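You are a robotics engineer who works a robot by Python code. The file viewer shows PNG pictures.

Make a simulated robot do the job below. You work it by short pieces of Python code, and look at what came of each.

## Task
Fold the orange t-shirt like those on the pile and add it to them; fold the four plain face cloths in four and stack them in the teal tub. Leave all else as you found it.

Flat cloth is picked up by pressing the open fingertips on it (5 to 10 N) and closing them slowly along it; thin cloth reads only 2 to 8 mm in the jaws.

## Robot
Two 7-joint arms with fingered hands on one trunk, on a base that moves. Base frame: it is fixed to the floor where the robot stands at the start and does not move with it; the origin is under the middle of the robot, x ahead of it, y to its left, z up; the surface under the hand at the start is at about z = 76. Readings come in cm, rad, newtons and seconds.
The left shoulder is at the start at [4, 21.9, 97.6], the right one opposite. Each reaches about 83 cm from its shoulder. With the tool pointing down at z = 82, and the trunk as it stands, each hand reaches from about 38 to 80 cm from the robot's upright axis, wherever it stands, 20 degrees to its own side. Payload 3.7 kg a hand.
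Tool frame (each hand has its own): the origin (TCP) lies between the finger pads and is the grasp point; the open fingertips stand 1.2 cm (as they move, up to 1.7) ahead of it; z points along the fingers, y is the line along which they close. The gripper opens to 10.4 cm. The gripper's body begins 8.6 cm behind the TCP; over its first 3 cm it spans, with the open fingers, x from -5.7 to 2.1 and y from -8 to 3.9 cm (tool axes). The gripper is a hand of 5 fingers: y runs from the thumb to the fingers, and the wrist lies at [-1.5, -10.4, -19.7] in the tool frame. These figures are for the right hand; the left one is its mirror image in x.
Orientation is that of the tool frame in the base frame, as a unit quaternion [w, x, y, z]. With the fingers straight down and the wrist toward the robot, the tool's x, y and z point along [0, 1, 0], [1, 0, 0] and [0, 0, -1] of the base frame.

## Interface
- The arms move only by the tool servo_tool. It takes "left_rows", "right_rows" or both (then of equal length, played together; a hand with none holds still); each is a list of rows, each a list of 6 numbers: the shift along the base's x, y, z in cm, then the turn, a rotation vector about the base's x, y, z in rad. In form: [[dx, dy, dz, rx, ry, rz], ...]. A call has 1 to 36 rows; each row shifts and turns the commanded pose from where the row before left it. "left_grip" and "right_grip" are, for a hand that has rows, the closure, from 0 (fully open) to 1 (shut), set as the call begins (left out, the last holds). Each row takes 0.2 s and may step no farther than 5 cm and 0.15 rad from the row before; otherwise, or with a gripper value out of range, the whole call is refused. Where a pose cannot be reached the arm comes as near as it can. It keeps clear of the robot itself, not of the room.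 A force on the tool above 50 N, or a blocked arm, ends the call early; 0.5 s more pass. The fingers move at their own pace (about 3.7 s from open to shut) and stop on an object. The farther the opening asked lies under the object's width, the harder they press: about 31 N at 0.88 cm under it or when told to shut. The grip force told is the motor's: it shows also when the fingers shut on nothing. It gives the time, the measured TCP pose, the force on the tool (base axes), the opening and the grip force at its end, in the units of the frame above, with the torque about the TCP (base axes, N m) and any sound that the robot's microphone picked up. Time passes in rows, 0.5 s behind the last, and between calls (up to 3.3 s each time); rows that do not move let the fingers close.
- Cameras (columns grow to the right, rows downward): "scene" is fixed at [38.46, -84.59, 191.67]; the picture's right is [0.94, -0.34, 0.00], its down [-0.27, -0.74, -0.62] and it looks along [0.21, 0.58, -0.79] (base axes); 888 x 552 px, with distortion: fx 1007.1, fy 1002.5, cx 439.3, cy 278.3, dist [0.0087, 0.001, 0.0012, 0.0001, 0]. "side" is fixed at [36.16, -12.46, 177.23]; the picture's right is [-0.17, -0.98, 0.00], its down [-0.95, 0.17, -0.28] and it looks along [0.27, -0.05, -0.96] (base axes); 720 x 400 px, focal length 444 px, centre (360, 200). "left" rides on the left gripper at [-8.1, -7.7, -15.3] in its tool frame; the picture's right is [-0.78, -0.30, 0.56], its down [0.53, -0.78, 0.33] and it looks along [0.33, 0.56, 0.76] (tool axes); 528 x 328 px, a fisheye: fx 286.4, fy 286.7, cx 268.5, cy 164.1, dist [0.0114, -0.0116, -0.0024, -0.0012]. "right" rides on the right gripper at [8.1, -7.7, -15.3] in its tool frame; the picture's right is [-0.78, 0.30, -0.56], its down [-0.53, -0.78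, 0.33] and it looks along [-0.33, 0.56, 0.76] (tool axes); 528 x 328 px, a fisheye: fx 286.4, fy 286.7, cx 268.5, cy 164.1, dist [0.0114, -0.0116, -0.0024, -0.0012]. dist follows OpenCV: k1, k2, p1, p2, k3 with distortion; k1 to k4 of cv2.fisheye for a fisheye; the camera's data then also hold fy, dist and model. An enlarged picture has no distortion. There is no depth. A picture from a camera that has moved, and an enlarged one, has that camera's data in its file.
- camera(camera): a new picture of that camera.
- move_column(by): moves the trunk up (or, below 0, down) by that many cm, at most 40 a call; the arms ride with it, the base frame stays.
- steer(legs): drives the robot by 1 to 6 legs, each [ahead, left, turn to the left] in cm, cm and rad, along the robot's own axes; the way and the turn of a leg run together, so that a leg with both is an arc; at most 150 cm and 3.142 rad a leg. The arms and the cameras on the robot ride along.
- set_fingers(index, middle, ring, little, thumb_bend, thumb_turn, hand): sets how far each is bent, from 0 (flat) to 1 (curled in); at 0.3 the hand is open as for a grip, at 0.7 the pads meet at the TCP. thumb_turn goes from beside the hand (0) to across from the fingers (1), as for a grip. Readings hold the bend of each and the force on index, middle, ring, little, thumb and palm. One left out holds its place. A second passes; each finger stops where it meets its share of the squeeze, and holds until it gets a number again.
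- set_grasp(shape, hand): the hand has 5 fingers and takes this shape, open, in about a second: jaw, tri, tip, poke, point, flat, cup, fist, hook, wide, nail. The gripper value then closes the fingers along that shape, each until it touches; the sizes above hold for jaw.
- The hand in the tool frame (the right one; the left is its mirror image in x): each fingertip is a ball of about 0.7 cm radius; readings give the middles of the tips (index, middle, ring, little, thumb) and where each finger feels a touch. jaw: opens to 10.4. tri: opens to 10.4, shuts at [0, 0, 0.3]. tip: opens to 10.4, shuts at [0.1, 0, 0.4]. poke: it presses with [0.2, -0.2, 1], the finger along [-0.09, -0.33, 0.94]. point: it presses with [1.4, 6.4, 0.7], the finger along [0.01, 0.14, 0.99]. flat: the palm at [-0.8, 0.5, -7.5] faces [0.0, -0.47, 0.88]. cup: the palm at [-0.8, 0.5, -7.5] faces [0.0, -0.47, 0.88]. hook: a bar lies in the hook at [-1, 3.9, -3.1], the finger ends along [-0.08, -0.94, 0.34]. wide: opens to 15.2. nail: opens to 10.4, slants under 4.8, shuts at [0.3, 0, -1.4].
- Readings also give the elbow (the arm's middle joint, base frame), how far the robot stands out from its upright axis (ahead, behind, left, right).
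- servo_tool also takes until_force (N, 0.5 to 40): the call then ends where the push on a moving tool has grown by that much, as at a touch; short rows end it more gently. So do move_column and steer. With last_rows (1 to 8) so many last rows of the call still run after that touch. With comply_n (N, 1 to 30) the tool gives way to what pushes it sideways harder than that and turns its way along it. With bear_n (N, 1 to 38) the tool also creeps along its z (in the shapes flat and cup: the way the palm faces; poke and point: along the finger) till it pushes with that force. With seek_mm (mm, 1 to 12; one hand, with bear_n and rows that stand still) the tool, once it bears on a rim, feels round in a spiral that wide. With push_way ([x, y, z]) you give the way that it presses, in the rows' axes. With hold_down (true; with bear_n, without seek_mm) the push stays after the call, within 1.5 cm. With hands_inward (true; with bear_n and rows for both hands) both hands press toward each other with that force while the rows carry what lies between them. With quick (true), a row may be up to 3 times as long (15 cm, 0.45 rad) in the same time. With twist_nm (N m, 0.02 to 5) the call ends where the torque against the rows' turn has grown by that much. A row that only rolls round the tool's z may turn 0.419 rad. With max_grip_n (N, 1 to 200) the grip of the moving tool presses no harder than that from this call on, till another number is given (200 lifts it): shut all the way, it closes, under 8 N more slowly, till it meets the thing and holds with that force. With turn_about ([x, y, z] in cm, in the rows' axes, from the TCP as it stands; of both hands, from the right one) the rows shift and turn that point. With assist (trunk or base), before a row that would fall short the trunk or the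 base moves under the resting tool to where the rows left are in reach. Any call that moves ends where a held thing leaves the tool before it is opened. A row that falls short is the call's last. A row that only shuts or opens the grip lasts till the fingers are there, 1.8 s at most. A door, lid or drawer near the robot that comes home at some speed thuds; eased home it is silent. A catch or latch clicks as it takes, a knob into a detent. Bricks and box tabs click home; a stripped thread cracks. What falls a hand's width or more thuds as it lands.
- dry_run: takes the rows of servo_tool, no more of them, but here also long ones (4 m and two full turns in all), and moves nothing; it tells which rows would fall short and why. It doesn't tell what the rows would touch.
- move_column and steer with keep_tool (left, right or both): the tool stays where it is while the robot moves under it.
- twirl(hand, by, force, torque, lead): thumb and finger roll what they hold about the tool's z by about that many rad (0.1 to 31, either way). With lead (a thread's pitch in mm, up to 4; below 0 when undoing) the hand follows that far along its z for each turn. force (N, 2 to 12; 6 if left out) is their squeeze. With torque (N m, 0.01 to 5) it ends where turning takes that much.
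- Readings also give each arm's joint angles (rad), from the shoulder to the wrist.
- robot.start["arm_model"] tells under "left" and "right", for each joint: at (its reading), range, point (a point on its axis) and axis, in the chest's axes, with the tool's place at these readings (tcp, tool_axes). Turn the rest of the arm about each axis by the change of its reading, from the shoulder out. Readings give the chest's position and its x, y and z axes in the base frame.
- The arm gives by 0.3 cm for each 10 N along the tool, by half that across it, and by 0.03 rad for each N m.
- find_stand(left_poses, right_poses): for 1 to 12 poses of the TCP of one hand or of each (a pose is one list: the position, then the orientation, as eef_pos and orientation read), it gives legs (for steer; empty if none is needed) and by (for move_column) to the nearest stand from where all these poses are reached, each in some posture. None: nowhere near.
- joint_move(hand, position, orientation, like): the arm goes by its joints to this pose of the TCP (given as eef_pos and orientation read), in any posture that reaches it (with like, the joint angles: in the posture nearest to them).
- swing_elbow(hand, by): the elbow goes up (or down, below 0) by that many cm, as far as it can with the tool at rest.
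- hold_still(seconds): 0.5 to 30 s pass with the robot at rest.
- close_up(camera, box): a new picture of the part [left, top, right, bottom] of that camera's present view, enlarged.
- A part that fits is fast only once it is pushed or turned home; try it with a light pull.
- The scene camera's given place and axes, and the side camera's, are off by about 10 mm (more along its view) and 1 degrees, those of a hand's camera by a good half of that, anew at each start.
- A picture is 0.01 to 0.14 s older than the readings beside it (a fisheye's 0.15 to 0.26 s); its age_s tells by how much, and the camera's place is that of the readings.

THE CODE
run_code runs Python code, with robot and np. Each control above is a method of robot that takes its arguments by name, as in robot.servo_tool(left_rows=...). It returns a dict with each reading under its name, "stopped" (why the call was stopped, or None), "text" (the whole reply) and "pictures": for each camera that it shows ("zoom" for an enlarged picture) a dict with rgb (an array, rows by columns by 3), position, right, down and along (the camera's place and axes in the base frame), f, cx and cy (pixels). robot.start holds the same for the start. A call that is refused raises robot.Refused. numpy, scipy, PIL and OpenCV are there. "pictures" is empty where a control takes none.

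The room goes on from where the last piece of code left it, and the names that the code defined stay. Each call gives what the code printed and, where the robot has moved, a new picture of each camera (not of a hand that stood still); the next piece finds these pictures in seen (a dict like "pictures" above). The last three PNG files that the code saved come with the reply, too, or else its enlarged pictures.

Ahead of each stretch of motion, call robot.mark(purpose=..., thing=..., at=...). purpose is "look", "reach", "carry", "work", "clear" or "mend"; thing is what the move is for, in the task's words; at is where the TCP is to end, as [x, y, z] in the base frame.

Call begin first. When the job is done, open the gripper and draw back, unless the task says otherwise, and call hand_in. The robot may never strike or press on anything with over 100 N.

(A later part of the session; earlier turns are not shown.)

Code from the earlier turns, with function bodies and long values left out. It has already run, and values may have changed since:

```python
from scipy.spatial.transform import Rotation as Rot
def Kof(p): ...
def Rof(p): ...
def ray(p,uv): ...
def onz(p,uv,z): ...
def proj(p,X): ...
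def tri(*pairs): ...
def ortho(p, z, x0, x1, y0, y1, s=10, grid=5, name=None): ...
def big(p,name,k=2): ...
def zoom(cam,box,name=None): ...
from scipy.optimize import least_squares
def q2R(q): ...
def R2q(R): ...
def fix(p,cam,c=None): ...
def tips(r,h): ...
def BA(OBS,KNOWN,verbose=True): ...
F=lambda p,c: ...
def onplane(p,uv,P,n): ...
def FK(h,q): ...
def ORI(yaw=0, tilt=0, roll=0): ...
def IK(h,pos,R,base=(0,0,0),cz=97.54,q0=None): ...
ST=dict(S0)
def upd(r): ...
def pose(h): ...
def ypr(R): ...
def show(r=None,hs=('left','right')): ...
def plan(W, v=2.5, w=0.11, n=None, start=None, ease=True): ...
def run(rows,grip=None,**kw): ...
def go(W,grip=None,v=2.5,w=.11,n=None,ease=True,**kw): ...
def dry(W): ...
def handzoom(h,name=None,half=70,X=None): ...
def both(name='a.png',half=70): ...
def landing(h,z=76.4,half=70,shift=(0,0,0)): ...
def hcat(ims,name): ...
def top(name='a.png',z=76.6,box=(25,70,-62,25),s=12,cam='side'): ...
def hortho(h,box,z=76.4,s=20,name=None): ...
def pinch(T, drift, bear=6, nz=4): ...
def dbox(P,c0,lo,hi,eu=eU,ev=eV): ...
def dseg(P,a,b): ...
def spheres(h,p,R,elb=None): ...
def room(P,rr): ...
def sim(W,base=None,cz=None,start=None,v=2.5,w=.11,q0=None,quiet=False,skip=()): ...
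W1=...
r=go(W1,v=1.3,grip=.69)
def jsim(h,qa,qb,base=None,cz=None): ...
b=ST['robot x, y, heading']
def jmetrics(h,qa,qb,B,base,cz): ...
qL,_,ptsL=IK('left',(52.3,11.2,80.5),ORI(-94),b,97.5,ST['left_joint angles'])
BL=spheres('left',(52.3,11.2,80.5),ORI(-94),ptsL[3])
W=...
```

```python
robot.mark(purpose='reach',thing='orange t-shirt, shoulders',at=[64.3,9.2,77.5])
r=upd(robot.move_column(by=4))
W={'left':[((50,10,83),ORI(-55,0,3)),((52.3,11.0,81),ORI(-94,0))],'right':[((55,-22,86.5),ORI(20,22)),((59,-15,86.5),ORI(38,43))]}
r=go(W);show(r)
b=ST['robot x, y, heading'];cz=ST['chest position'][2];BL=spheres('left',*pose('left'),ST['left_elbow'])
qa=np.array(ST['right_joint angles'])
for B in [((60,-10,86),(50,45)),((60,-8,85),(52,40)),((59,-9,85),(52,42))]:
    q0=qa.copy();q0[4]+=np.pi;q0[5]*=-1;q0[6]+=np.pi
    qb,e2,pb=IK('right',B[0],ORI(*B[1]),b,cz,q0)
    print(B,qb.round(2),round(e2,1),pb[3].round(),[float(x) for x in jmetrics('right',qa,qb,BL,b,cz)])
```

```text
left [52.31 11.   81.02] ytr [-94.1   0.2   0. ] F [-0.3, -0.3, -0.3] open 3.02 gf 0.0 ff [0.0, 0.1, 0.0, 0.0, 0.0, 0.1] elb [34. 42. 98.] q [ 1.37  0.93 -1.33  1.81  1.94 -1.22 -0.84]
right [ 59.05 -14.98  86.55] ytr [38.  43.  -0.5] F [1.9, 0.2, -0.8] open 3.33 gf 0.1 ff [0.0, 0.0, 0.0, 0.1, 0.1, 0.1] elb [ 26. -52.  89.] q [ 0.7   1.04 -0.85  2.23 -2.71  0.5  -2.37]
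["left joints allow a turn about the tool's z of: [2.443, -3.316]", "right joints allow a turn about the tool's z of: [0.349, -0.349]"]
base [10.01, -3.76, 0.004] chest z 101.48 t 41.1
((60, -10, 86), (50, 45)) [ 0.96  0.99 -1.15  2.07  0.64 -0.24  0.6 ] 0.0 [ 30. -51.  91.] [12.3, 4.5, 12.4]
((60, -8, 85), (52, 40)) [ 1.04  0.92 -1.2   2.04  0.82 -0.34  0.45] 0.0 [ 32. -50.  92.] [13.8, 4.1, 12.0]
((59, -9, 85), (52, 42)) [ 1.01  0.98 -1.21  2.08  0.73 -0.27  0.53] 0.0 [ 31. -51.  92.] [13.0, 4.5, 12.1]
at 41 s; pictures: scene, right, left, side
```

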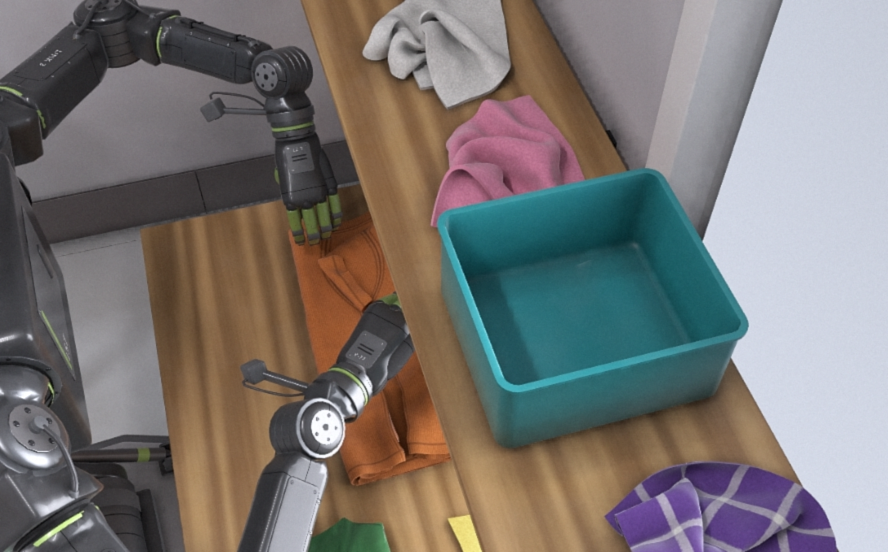

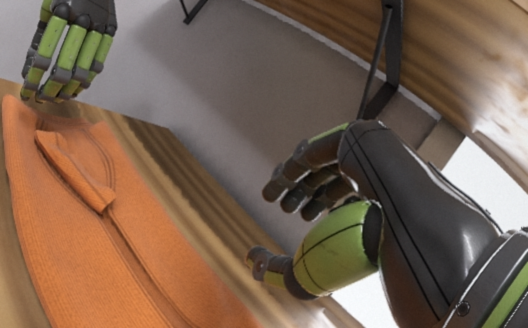

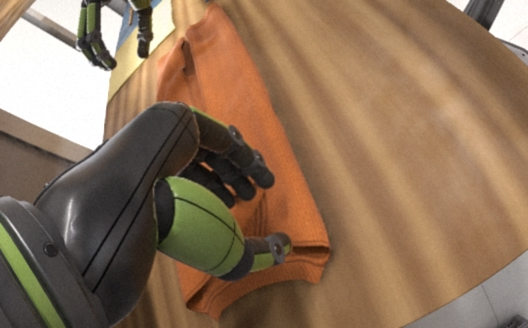

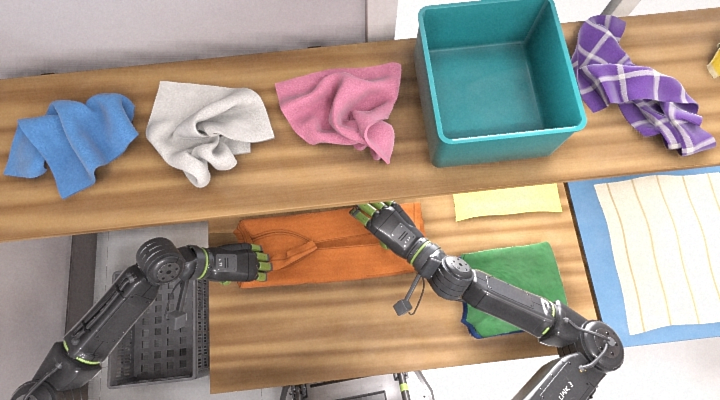

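```python
B=((60,-10,86),(50,45))
q0=qa.copy();q0[4]+=np.pi;q0[5]*=-1;q0[6]+=np.pi
qb,e2,pb=IK('right',B[0],ORI(*B[1]),b,cz,q0)
r=upd(robot.joint_move(hand='right',position=list(B[0]),orientation=R2q(ORI(*B[1])),like=[float(x) for x in qb]));show(r)
W={'right':[((63,0,83.5),ORI(70,25)),((64.3,9.3,81),ORI(86,0))]}
sim(W);dry(W)
```

```text
left [52.33 11.04 81.05] ytr [-94.1   0.2   0. ] F [-0.2, 0.2, 0.2] open 3.02 gf 0.0 ff [0.0, 0.0, 0.0, 0.0, 0.0, 0.0] elb [34. 42. 98.] q [ 1.37  0.93 -1.32  1.81  1.94 -1.23 -0.84]
right [60.09 -9.92 85.99] ytr [49.3 45.   0.7] F [1.6, 0.1, -1.1] open 3.33 gf 0.1 ff [0.0, 0.0, 0.1, 0.0, 0.0, 0.0] elb [ 30. -51.  91.] q [ 0.97  0.97 -1.15  2.07  0.64 -0.26  0.61]
base [10.0, -3.76, 0.004] chest z 101.37 t 45.8
right rows 12 ikerr 0.0 {'shelf': (1.7, 11), 'brk': (1.9, 9)} q [ 1.55 -0.   -1.56  0.91  1.94 -1.04 -0.69] elb [ 46. -23. 101.]
hands apart 2.6 10
every row is in reach
right fingertips at the last pose, as now bent (base frame): [[63.8, 11.6, 80.6], [65.5, 11.4, 80.6], [67.2, 11.4, 80.9], [68.7, 11.6, 82.2], [64.1, 6.8, 80.7]]
at 46 s; pictures: scene, right, side
```

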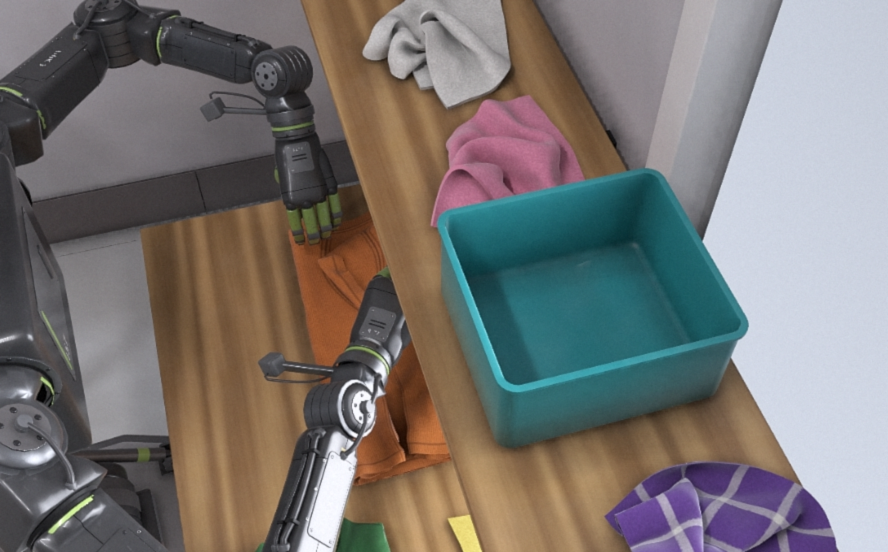

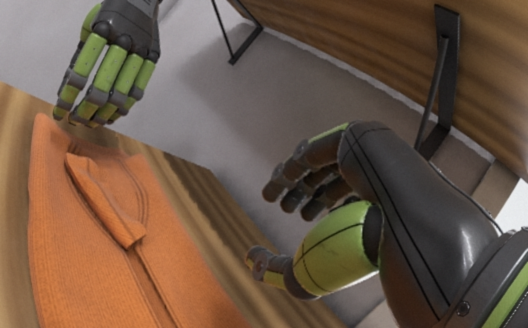

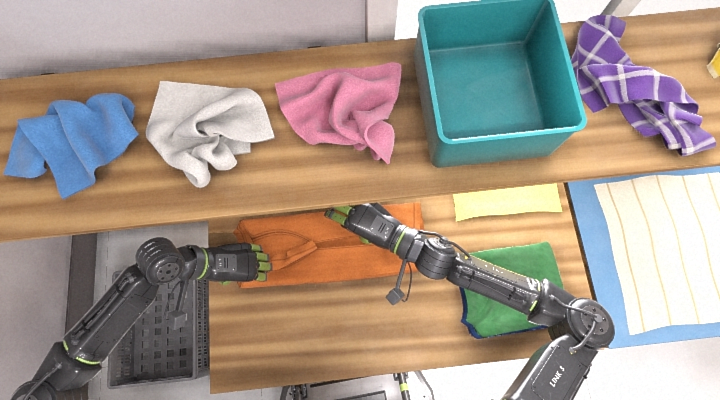

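```python
W={'left':[((52.3,11.0,80.5),ORI(-94,0)),((52.3,11.0,79.8),ORI(-94,0))],'right':[((63,1,83),ORI(70,25)),((64.2,9.8,79.8),ORI(86,3))]}
r=go(W,v=2.2);show(r)
hcat([landing('left',z=77,half=90),landing('right',z=77,half=90)],'a.png')
```

```text
STOPPED: stopped in row 10 (right hand): the arm was blocked; the commanded pose is now the measured one
left [52.29 11.06 80.26] ytr [-94.1   0.3   0. ] F [-0.1, 0.0, -0.1] open 3.02 gf 0.0 ff [0.0, 0.1, 0.0, 0.0, 0.0, 0.0] elb [34. 42. 98.] q [ 1.35  0.93 -1.33  1.81  1.93 -1.21 -0.85]
right [63.31  3.49 82.08] ytr [75.4 18.5 -1. ] F [0.5, 0.1, -0.1] open 3.35 gf 0.1 ff [0.0, 0.0, 0.1, 0.1, 0.0, 0.0] elb [ 42. -28. 115.] q [ 2.07  0.1  -2.56  1.45  0.88  0.43  1.17]
["left joints allow a turn about the tool's z of: [2.443, -3.316]", "right joints allow a turn about the tool's z of: [3.316, -1.396]", 'the right forearm leant on something, up to 30 N', 'stops so far: 1', 'stopped in row 10 (right hand): the arm was blocked; the commanded pose is now the measured one']
base [10.0, -3.76, 0.004] chest z 101.44 t 48.1
at 48 s; pictures: scene, right, left, side, a.png
```

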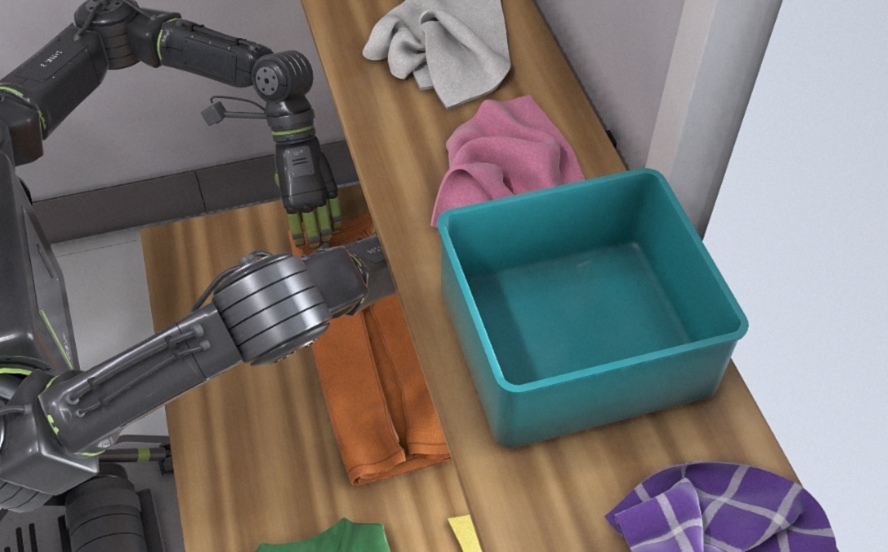

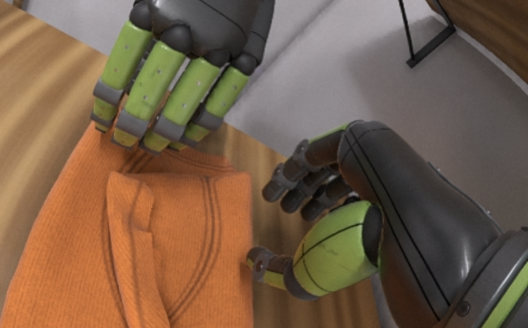

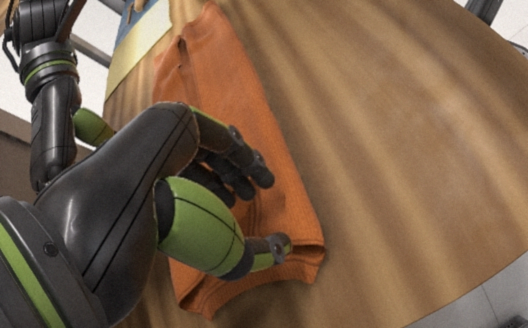

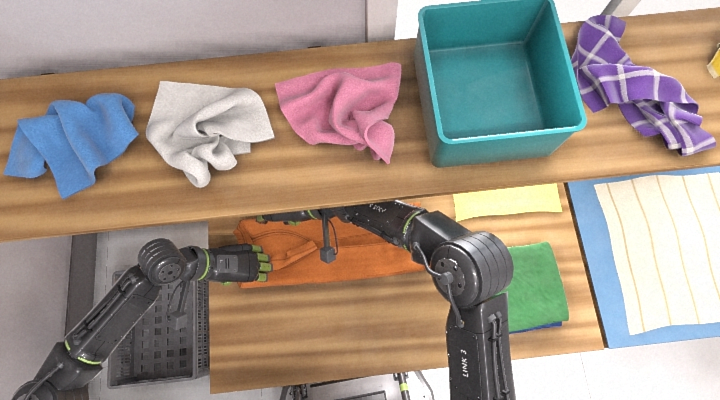

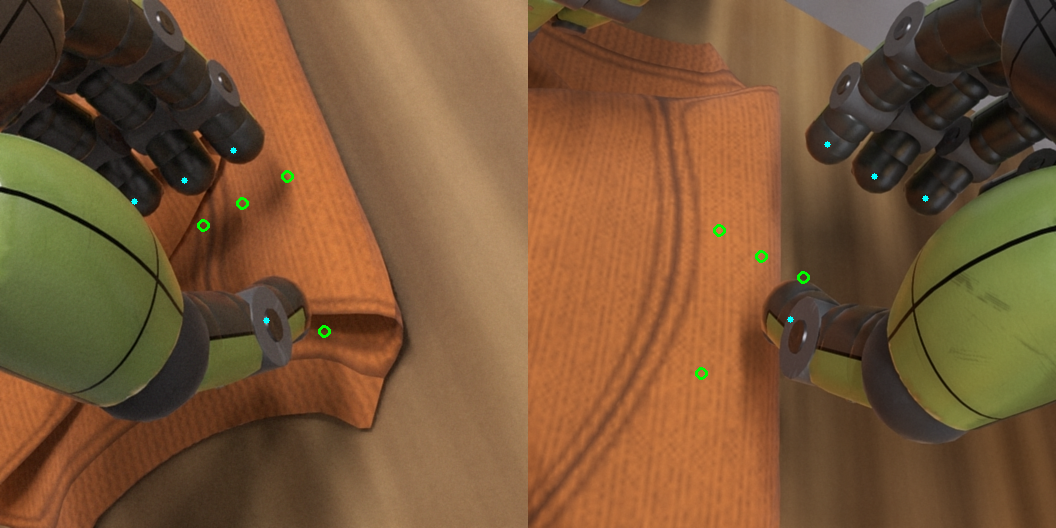

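```python
def IKe(h,pos,R,ez,base,cz,q0):
    Rb=Rot.from_euler('z',base[2]).as_matrix()
    p=Rb.T@(np.array(pos,float)-[base[0]+.16,base[1],cz]);Rt=Rb.T@R
    def f(q):
        a,b_,pts,_=FK(h,q);return np.r_[a-p,30*Rot.from_matrix(b_@Rt.T).as_rotvec(),pts[3][2]+cz-ez,.01*(q-q0)]
    s=least_squares(f,np.array(q0,float))
    return s.x,float(np.linalg.norm(s.fun[:7])),FK(h,s.x)[2]@Rb.T+[base[0]+.16,base[1],cz]
b=ST['robot x, y, heading'];cz=ST['chest position'][2]
p,R=pose('right');q=np.array(ST['right_joint angles'])
print(room(*spheres('right',p,R,ST['right_elbow'])))
for ez in np.arange(115,92,-1.0):
    q,e,pts=IKe('right',p,R,ez,b,cz,q);print(ez,q.round(2),round(e,2),pts[3].round(),round(room(*spheres('right',p,R,pts[3]))['shelf'],1))
```

```text
{'shelf': np.float64(-0.2822396981401809), 'wall': np.float64(17.633112064003072), 'brk': np.float64(4.3887493442774606), 'table': np.float64(8.440688741721857), 'tub': np.float64(5.957974645235535)}
115.0 [ 2.06  0.12 -2.54  1.45  0.83  0.41  1.19] 0.0 [ 43. -28. 115.] -0.4
114.0 [ 2.03  0.17 -2.46  1.45  0.65  0.37  1.31] 0.0 [ 43. -29. 114.] -0.2
113.0 [ 1.99  0.21 -2.39  1.45  0.47  0.34  1.45] 0.0 [ 43. -31. 113.] -0.1
112.0 [ 1.96  0.24 -2.33  1.45  0.27  0.32  1.6 ] 0.0 [ 43. -32. 112.] 0.2
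111.0 [ 1.92  0.27 -2.26  1.45  0.07  0.31  1.75] 0.0 [ 44. -32. 111.] 0.5
110.0 [ 1.89  0.3  -2.2   1.45 -0.11  0.32  1.9 ] 0.0 [ 44. -33. 110.] 0.8
109.0 [ 1.85  0.32 -2.14  1.45 -0.29  0.32  2.04] 0.0 [ 44. -34. 109.] 1.1
108.0 [ 1.82  0.34 -2.09  1.45 -0.45  0.34  2.16] 0.0 [ 44. -34. 108.] 1.5
107.0 [ 1.78  0.36 -2.03  1.45 -0.59  0.36  2.26] 0.0 [ 44. -35. 107.] 1.9
106.0 [ 1.74  0.37 -1.97  1.45 -0.71  0.38  2.35] 0.0 [ 44. -35. 106.] 2.2
105.0 [ 1.71  0.39 -1.91  1.45 -0.82  0.41  2.42] 0.0 [ 44. -36. 105.] 2.6
104.0 [ 1.67  0.4  -1.86  1.45 -0.92  0.44  2.48] 0.0 [ 44. -36. 104.] 3.0
103.0 [ 1.63  0.41 -1.8   1.45 -1.    0.47  2.53] 0.0 [ 44. -36. 103.] 3.5
102.0 [ 1.6   0.41 -1.74  1.45 -1.08  0.5   2.57] 0.0 [ 44. -36. 102.] 3.9
101.0 [ 1.56  0.42 -1.69  1.45 -1.14  0.54  2.61] 0.0 [ 44. -37. 101.] 4.3
100.0 [ 1.52  0.42 -1.63  1.45 -1.21  0.57  2.63] 0.0 [ 44. -37. 100.] 4.7
99.0 [ 1.48  0.42 -1.57  1.45 -1.26  0.61  2.65] 0.0 [ 44. -37.  99.] 4.9
98.0 [ 1.45  0.42 -1.52  1.45 -1.32  0.64  2.67] 0.0 [ 44. -37.  98.] 4.9
97.0 [ 1.41  0.42 -1.46  1.45 -1.37  0.68  2.69] 0.0 [ 44. -37.  97.] 4.9
96.0 [ 1.37  0.41 -1.4   1.45 -1.41  0.72  2.7 ] 0.0 [ 43. -36.  96.] 4.9
95.0 [ 1.33  0.41 -1.35  1.45 -1.46  0.75  2.7 ] 0.0 [ 43. -36.  95.] 4.9
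94.0 [ 1.3   0.4  -1.29  1.45 -1.5   0.79  2.71] 0.0 [ 43. -36.  94.] 4.9
93.0 [ 1.26  0.39 -1.23  1.45 -1.54  0.83  2.71] 0.0 [ 43. -36.  93.] 4.9
at 48 s; pictures: none, as the robot has not moved
```

```python
robot.mark(purpose='mend',thing='right elbow, away from the shelf',at=[63.3,3.5,82.1])
r=upd(robot.swing_elbow(hand='right',by=-20));show(r)
print(room(*spheres('right',*pose('right'),ST['right_elbow'])))
W={'right':[((64.2,9.8,79.8),ORI(86,3))]}
sim(W)
```

```text
left [52.29 11.08 80.23] ytr [-94.1   0.3   0. ] F [0.0, 0.0, 0.0] open 3.02 gf 0.1 ff [0.1, 0.0, 0.0, 0.0, 0.0, 0.0] elb [34. 42. 98.] q [ 1.35  0.93 -1.33  1.81  1.93 -1.21 -0.85]
right [63.35  3.48 82.09] ytr [75.2 18.4 -0.9] F [0.5, 0.1, -0.5] open 3.35 gf 0.0 ff [0.0, 0.0, 0.1, 0.1, 0.1, 0.1] elb [ 43. -37.  98.] q [ 1.44  0.41 -1.5   1.45 -1.33  0.65  2.68]
['right hand out of reach, approached as far as the arm can: row 1', 'stops so far: 1']
base [10.0, -3.76, 0.004] chest z 101.41 t 50.8
{'shelf': np.float64(4.892386192711581), 'wall': np.float64(17.578804687581144), 'brk': np.float64(4.374322787890442), 'table': np.float64(8.452527871529611), 'tub': np.float64(9.058338423688362)}
right rows 4 ikerr 0.0 {'shelf': (3.5, 3), 'brk': (3.4, 1), 'table': (5.9, 3)} q [ 1.5   0.02 -1.52  0.94 -1.23  1.    2.44] elb [ 46. -24.  99.]
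hands apart 2.4 2
at 51 s; pictures: scene, side
```

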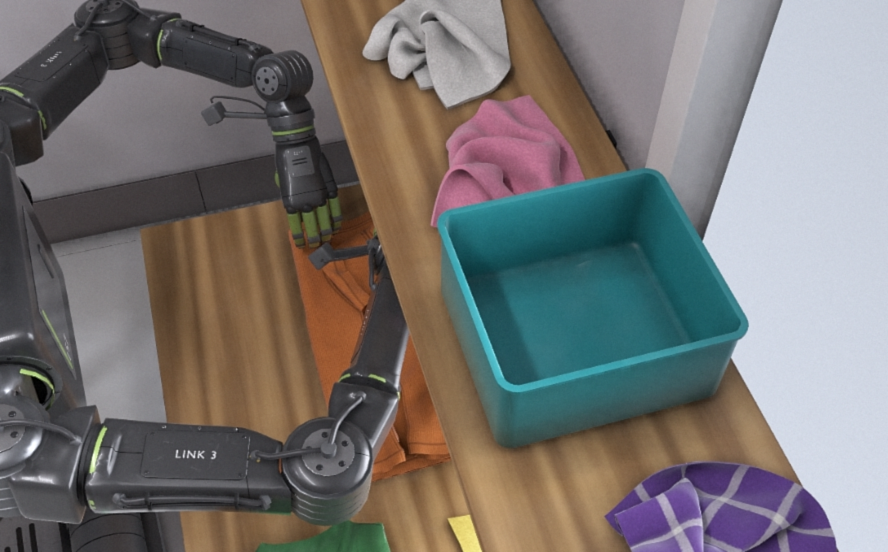

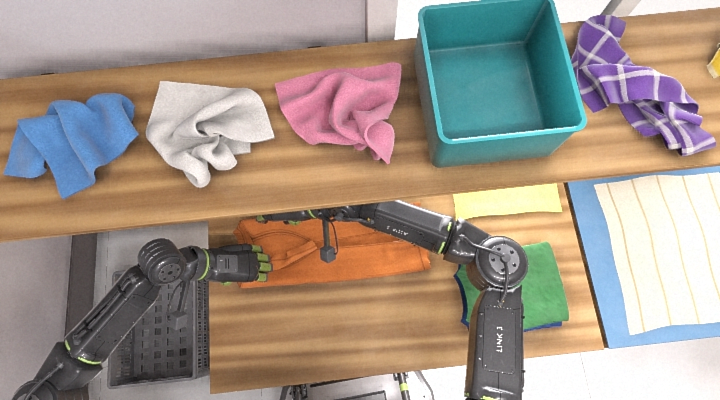

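```python
robot.mark(purpose='reach',thing='orange t-shirt, shoulders',at=[64.2,9.8,77.5])
r=go({'right':[((64.2,9.8,79.8),ORI(86,3))]},v=1.8,w=.07);show(r)
print(room(*spheres('right',*pose('right'),ST['right_elbow'])))
hcat([landing('left',z=77,half=90),landing('right',z=77,half=90)],'a.png')
```

```text
left [52.29 11.08 80.26] ytr [-94.1   0.3   0. ] F [0.1, 0.0, -0.1] open 3.02 gf 0.0 ff [0.0, 0.0, 0.0, 0.0, 0.0, 0.1] elb [34. 42. 98.] q [ 1.35  0.93 -1.33  1.81  1.93 -1.21 -0.84]
right [64.09  9.69 79.75] ytr [86.   3.2  0.2] F [0.1, -0.1, 0.0] open 3.35 gf 0.0 ff [0.0, 0.0, 0.0, 0.1, 0.0, 0.0] elb [ 46. -24.  99.] q [ 1.5   0.02 -1.53  0.94 -1.22  0.99  2.44]
["right joints allow a turn about the tool's z of: [0.349, -0.349]", 'stops so far: 1']
base [10.0, -3.76, 0.004] chest z 101.41 t 53.4
{'shelf': np.float64(3.567948802563177), 'wall': np.float64(16.755098544529314), 'brk': np.float64(3.4891762749777087), 'table': np.float64(5.812125216622613), 'tub': np.float64(10.540173711378555)}
at 53 s; pictures: scene, right, side, a.png
```

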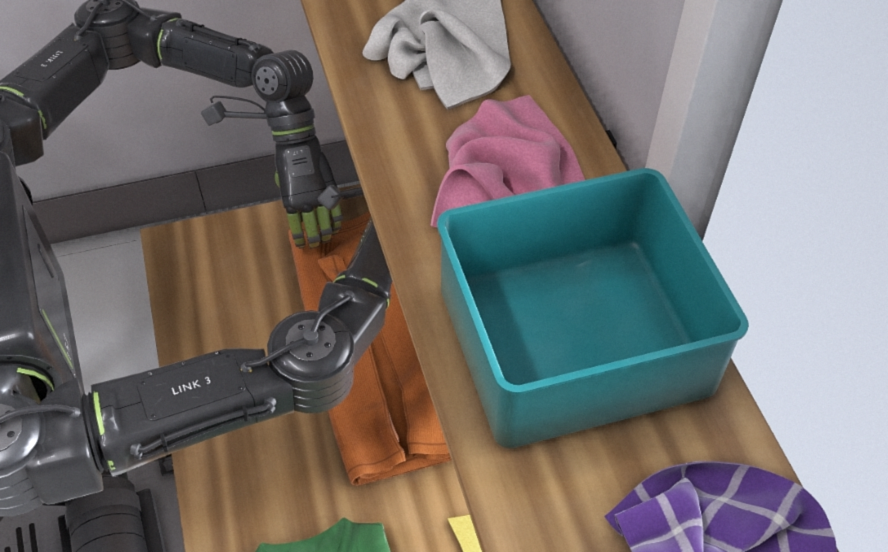

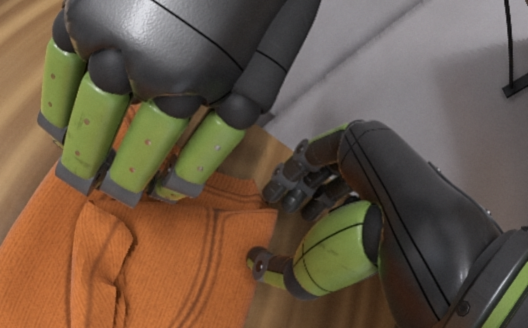

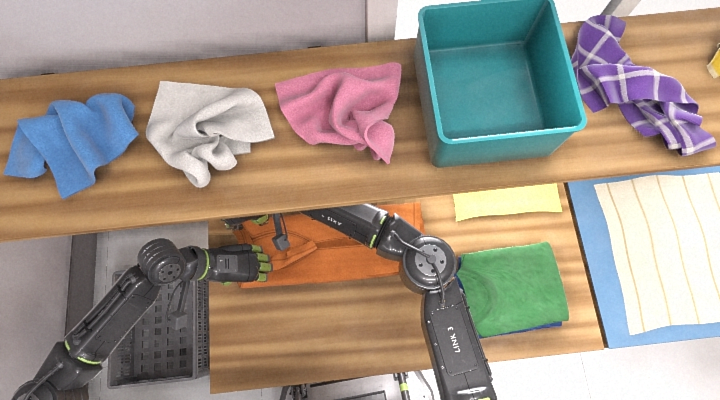

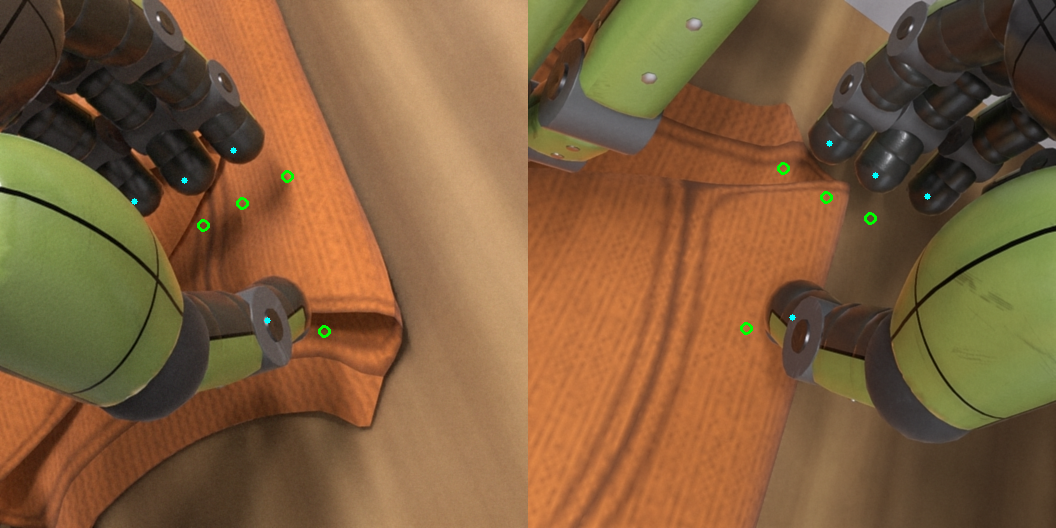

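```python
r=pinch({'left':((52.3,11.2,77.8),ORI(-94)),'right':((64.1,10.0,77.8),ORI(86,0))},{'left':(-.08,-1.1),'right':(-.05,-.6)},bear=5.5)
print(ST['left_fingertips'],ST['right_fingertips'])
za,zb=both(half=90)
W3={'left':[((52.1,7.5,82),ORI(-94,0,5)),((51.6,1,86.5),ORI(-94,-2,11)),((51,-7,88.3),ORI(-94,-5,14)),((50,-18,85.5),ORI(-94,-10,10)),((49.4,-24.1,80.5),ORI(-94,-15,2))],
    'right':[((63.9,6.8,81.8),ORI(86,12,-5)),((63.4,.3,86.3),ORI(86,27,-10)),((62.8,-7.7,88),ORI(86,35,-12)),((61.8,-18.6,85.2),ORI(86,30,-8)),((61.2,-24.7,80.4),ORI(86,22,-2))]}
sim(W3,v=1.8,w=.07);
```

```text
left [52.32 10.99 77.34] ytr [-94.1  -0.    0.2] F [0.1, -0.3, 3.8] open 3.21 gf 0.0 ff [0.0, 0.1, 0.0, 0.1, 0.0, 0.0] elb [34. 42. 96.] q [ 1.3   0.92 -1.35  1.8   1.89 -1.17 -0.87]
right [64.07  9.99 77.22] ytr [85.9  0.  -0.5] F [-0.1, -0.6, 6.0] open 3.29 gf 0.1 ff [0.0, 0.0, 0.1, 0.0, 0.0, 0.0] elb [ 45. -23.  99.] q [ 1.48 -0.04 -1.57  0.88 -1.25  0.99  2.43]
["left joints allow a turn about the tool's z of: [1.571, -3.142]", "right joints allow a turn about the tool's z of: [0.349, -0.349]", 'stops so far: 1']
base [10.01, -3.76, 0.004] chest z 101.42 t 56.4
left [52.3   9.93 77.39] ytr [-94.1  -0.1   0.1] F [0.5, 0.5, 4.8] open 0.0 gf 31.2 ff [0.0, 0.0, 0.0, 0.0, 0.1, 0.0] elb [34. 42. 96.] q [ 1.3   0.9  -1.35  1.81  1.87 -1.16 -0.84]
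right [63.96  9.45 77.27] ytr [86.   0.  -0.3] F [0.2, 0.1, 3.3] open 0.0 gf 30.9 ff [0.0, 0.0, 0.0, 0.1, 0.0, 0.0] elb [ 45. -23.  99.] q [ 1.48 -0.01 -1.57  0.91 -1.25  0.99  2.44]
["left joints allow a turn about the tool's z of: [1.396, -3.142]", "right joints allow a turn about the tool's z of: [0.349, -0.349]", 'stops so far: 1']
base [10.0, -3.75, 0.004] chest z 101.41 t 58.5
[[-0.59, 0.58, 0.51], [1.35, 0.16, 0.34], [2.72, -0.17, -0.01], [4.36, 0.1, -1.23], [-0.01, -0.83, 0.48]] [[0.52, 0.34, 0.44], [-1.3, 0.24, 0.3], [-2.83, -0.03, 0.08], [-4.28, 0.18, -1.15], [-0.03, -0.87, 0.3]]
left rows 28 ikerr 0.0 {'shelf': (2.3, 25), 'table': (4.1, 0)} q [ 1.55 -0.22 -1.52  1.21  1.59 -1.24 -0.23] elb [ 44.   9. 101.]
right rows 28 ikerr 0.0 {'shelf': (2.8, 7), 'brk': (2.1, 6), 'table': (4.1, 0), 'tub': (5.6, 12)} q [ 1.14  0.95 -1.12  1.36 -0.86  1.21  1.82] elb [ 33. -50.  94.]
hands apart 2.3 3
at 59 s; pictures: scene, right, left, side, a.png
```

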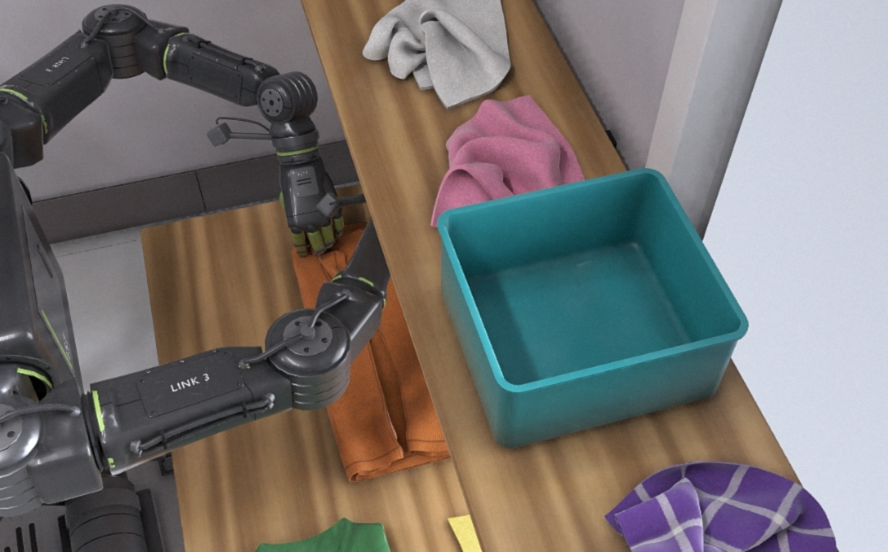

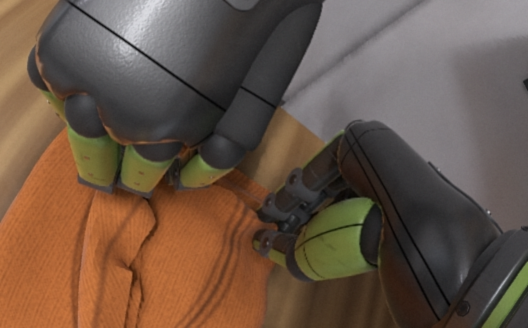

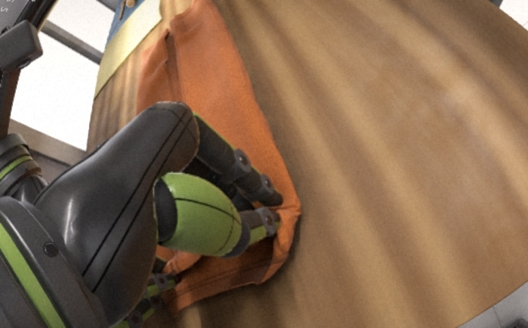

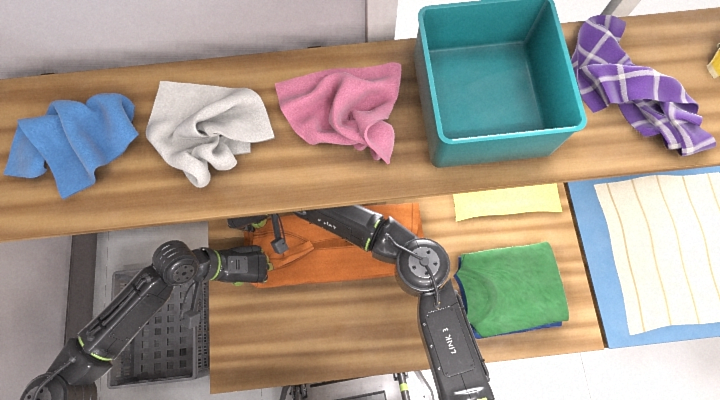

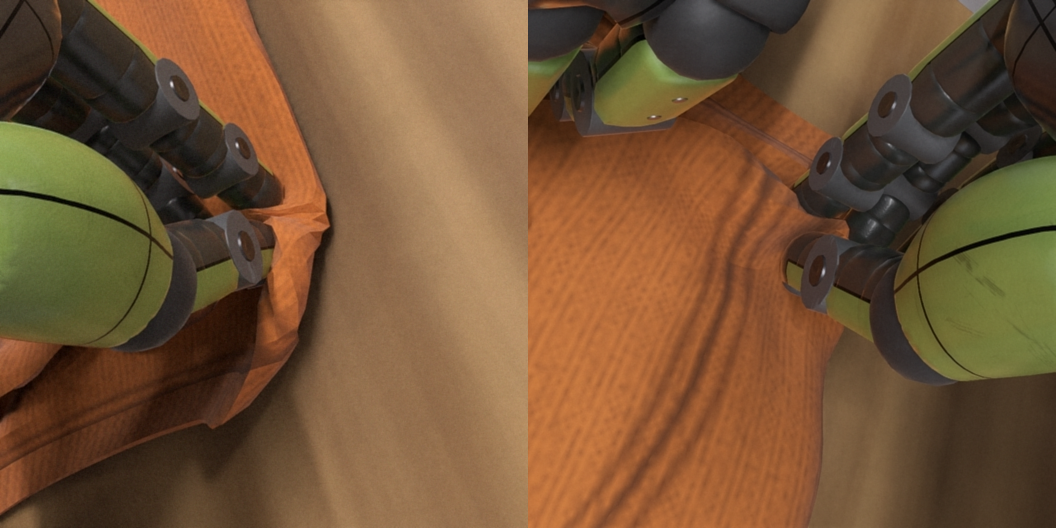

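```python
robot.mark(purpose='work',thing='orange t-shirt',at=[61.2,-24.7,80.4])
r=go({h:W3[h][:3] for h in W3},v=1.9,w=.075);show(r)
print(room(*spheres('right',*pose('right'),ST['right_elbow'])))
za,zb=both(half=130)
top('b.png',box=(40,70,-35,22),s=20,cam='scene');
```

```text
left [50.94 -7.07 88.1 ] ytr [-93.9  -4.9  14. ] F [0.0, 0.2, -0.4] open 0.0 gf 30.6 ff [0.0, 0.0, 0.1, 0.0, 0.0, 0.0] elb [ 43.  30. 103.] q [ 1.6   0.46 -1.36  1.91  1.56 -1.17 -0.26]
right [62.83 -7.77 87.77] ytr [ 85.9  34.7 -11.8] F [1.1, -0.2, -0.7] open 0.0 gf 31.0 ff [0.0, 0.0, 0.0, 0.1, 0.0, 0.0] elb [ 37. -46.  94.] q [ 1.21  0.76 -1.15  1.62 -0.98  0.72  2.08]
["left joints allow a turn about the tool's z of: [2.793, -2.967]", "right joints allow a turn about the tool's z of: [0.349, -6.283]", 'stops so far: 1']
base [10.0, -3.76, 0.004] chest z 101.38 t 62.5
{'shelf': np.float64(4.446288965571694), 'wall': np.float64(18.55860847995452), 'brk': np.float64(7.795873240898007), 'table': np.float64(11.790000000000003), 'tub': np.float64(6.264823487374602)}
at 63 s; pictures: scene, right, left, side, a.png, b.png
```

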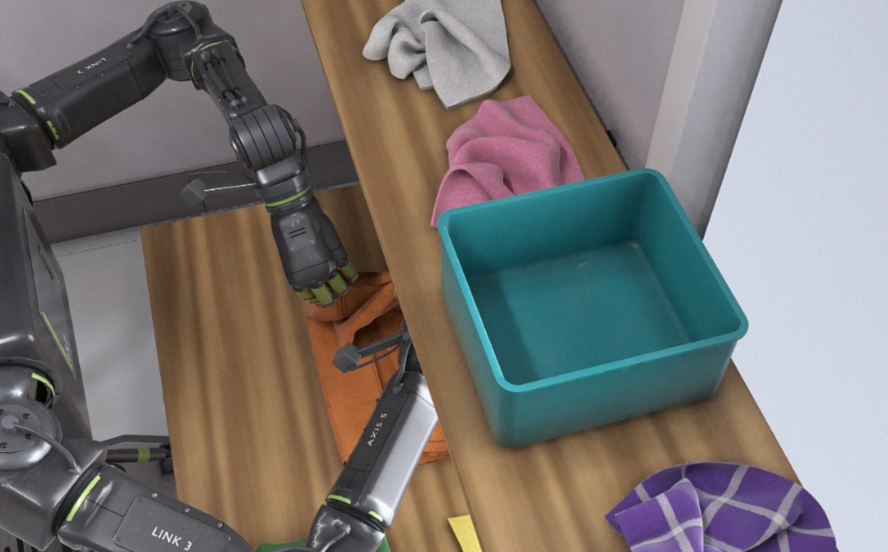

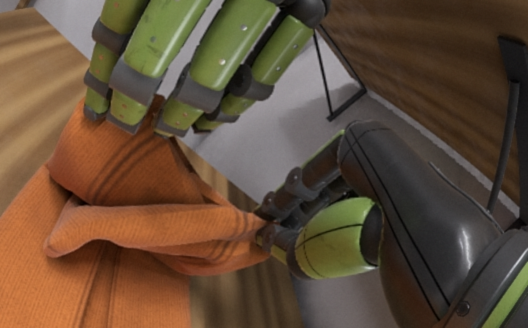

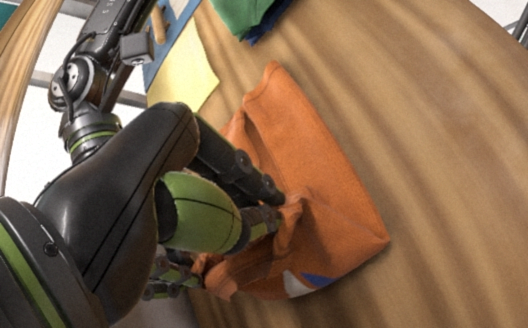

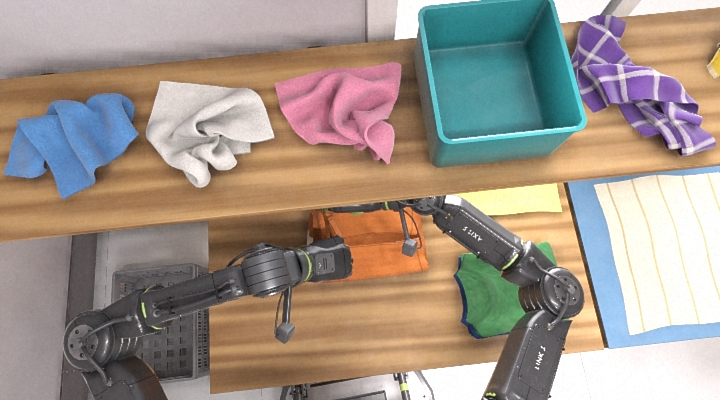

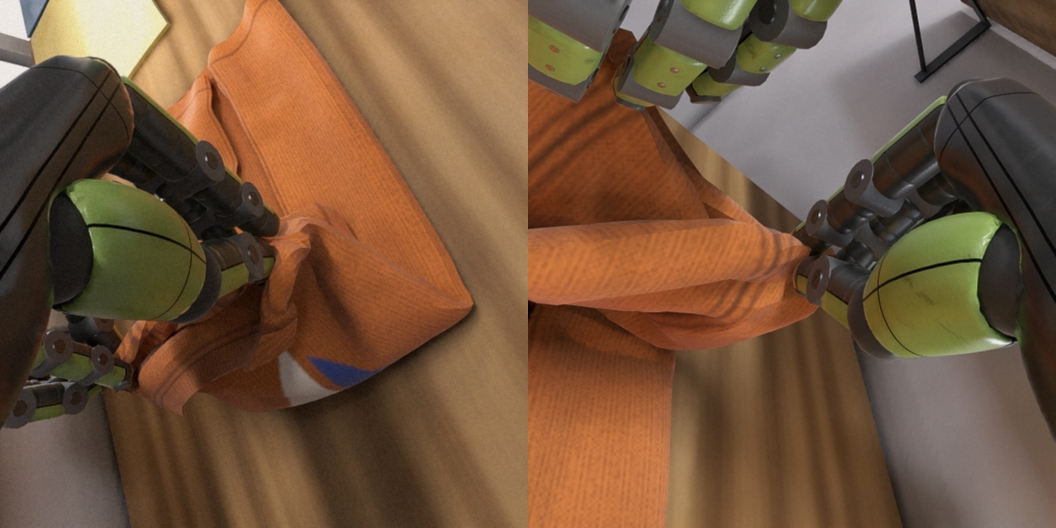

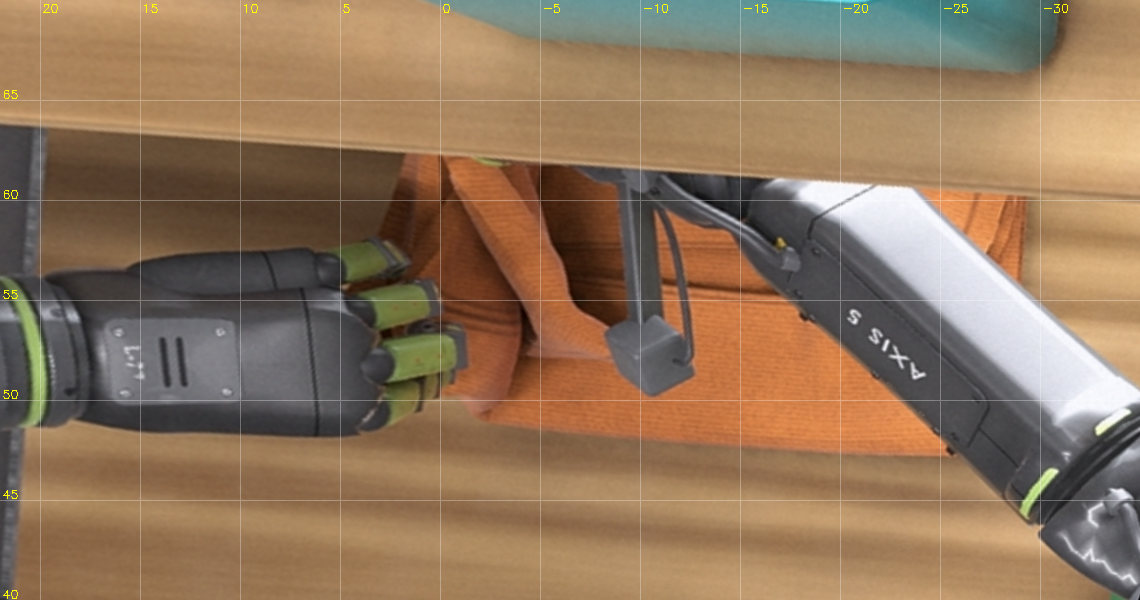

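```python
r=go({h:W3[h][3:] for h in W3},v=1.9,w=.075);show(r)
print(room(*spheres('right',*pose('right'),ST['right_elbow'])))
za,zb=both(half=130)
top('b.png',box=(40,70,-35,10),s=20,cam='scene',z=77.5);top('c.png',box=(40,70,-35,10),s=20,z=77.5);
```

```text
left [ 49.38 -24.11  80.44] ytr [-93.8 -15.    2. ] F [0.1, 0.3, -0.2] open 0.0 gf 30.6 ff [0.0, 0.1, 0.0, 0.0, 0.0, 0.0] elb [ 44.  10. 101.] q [ 1.56 -0.2  -1.52  1.24  1.59 -1.23 -0.22]
right [ 61.19 -24.7   80.42] ytr [86.1 22.3 -1.7] F [0.6, 0.0, 0.0] open 0.0 gf 31.2 ff [0.0, 0.1, 0.0, 0.0, 0.1, 0.0] elb [ 33. -50.  94.] q [ 1.16  0.94 -1.13  1.36 -0.86  1.2   1.83]
["left joints allow a turn about the tool's z of: [0.524, -1.396]", "right joints allow a turn about the tool's z of: [0.873, -3.142]", 'stops so far: 1']
base [10.0, -3.76, 0.004] chest z 101.44 t 69.3
{'shelf': np.float64(7.677240705793364), 'wall': np.float64(17.69136872775263), 'brk': np.float64(20.650874696656242), 'table': np.float64(6.371335720132166), 'tub': np.float64(9.47724070579336)}
at 70 s; pictures: scene, right, left, side, a.png, b.png, c.png
```

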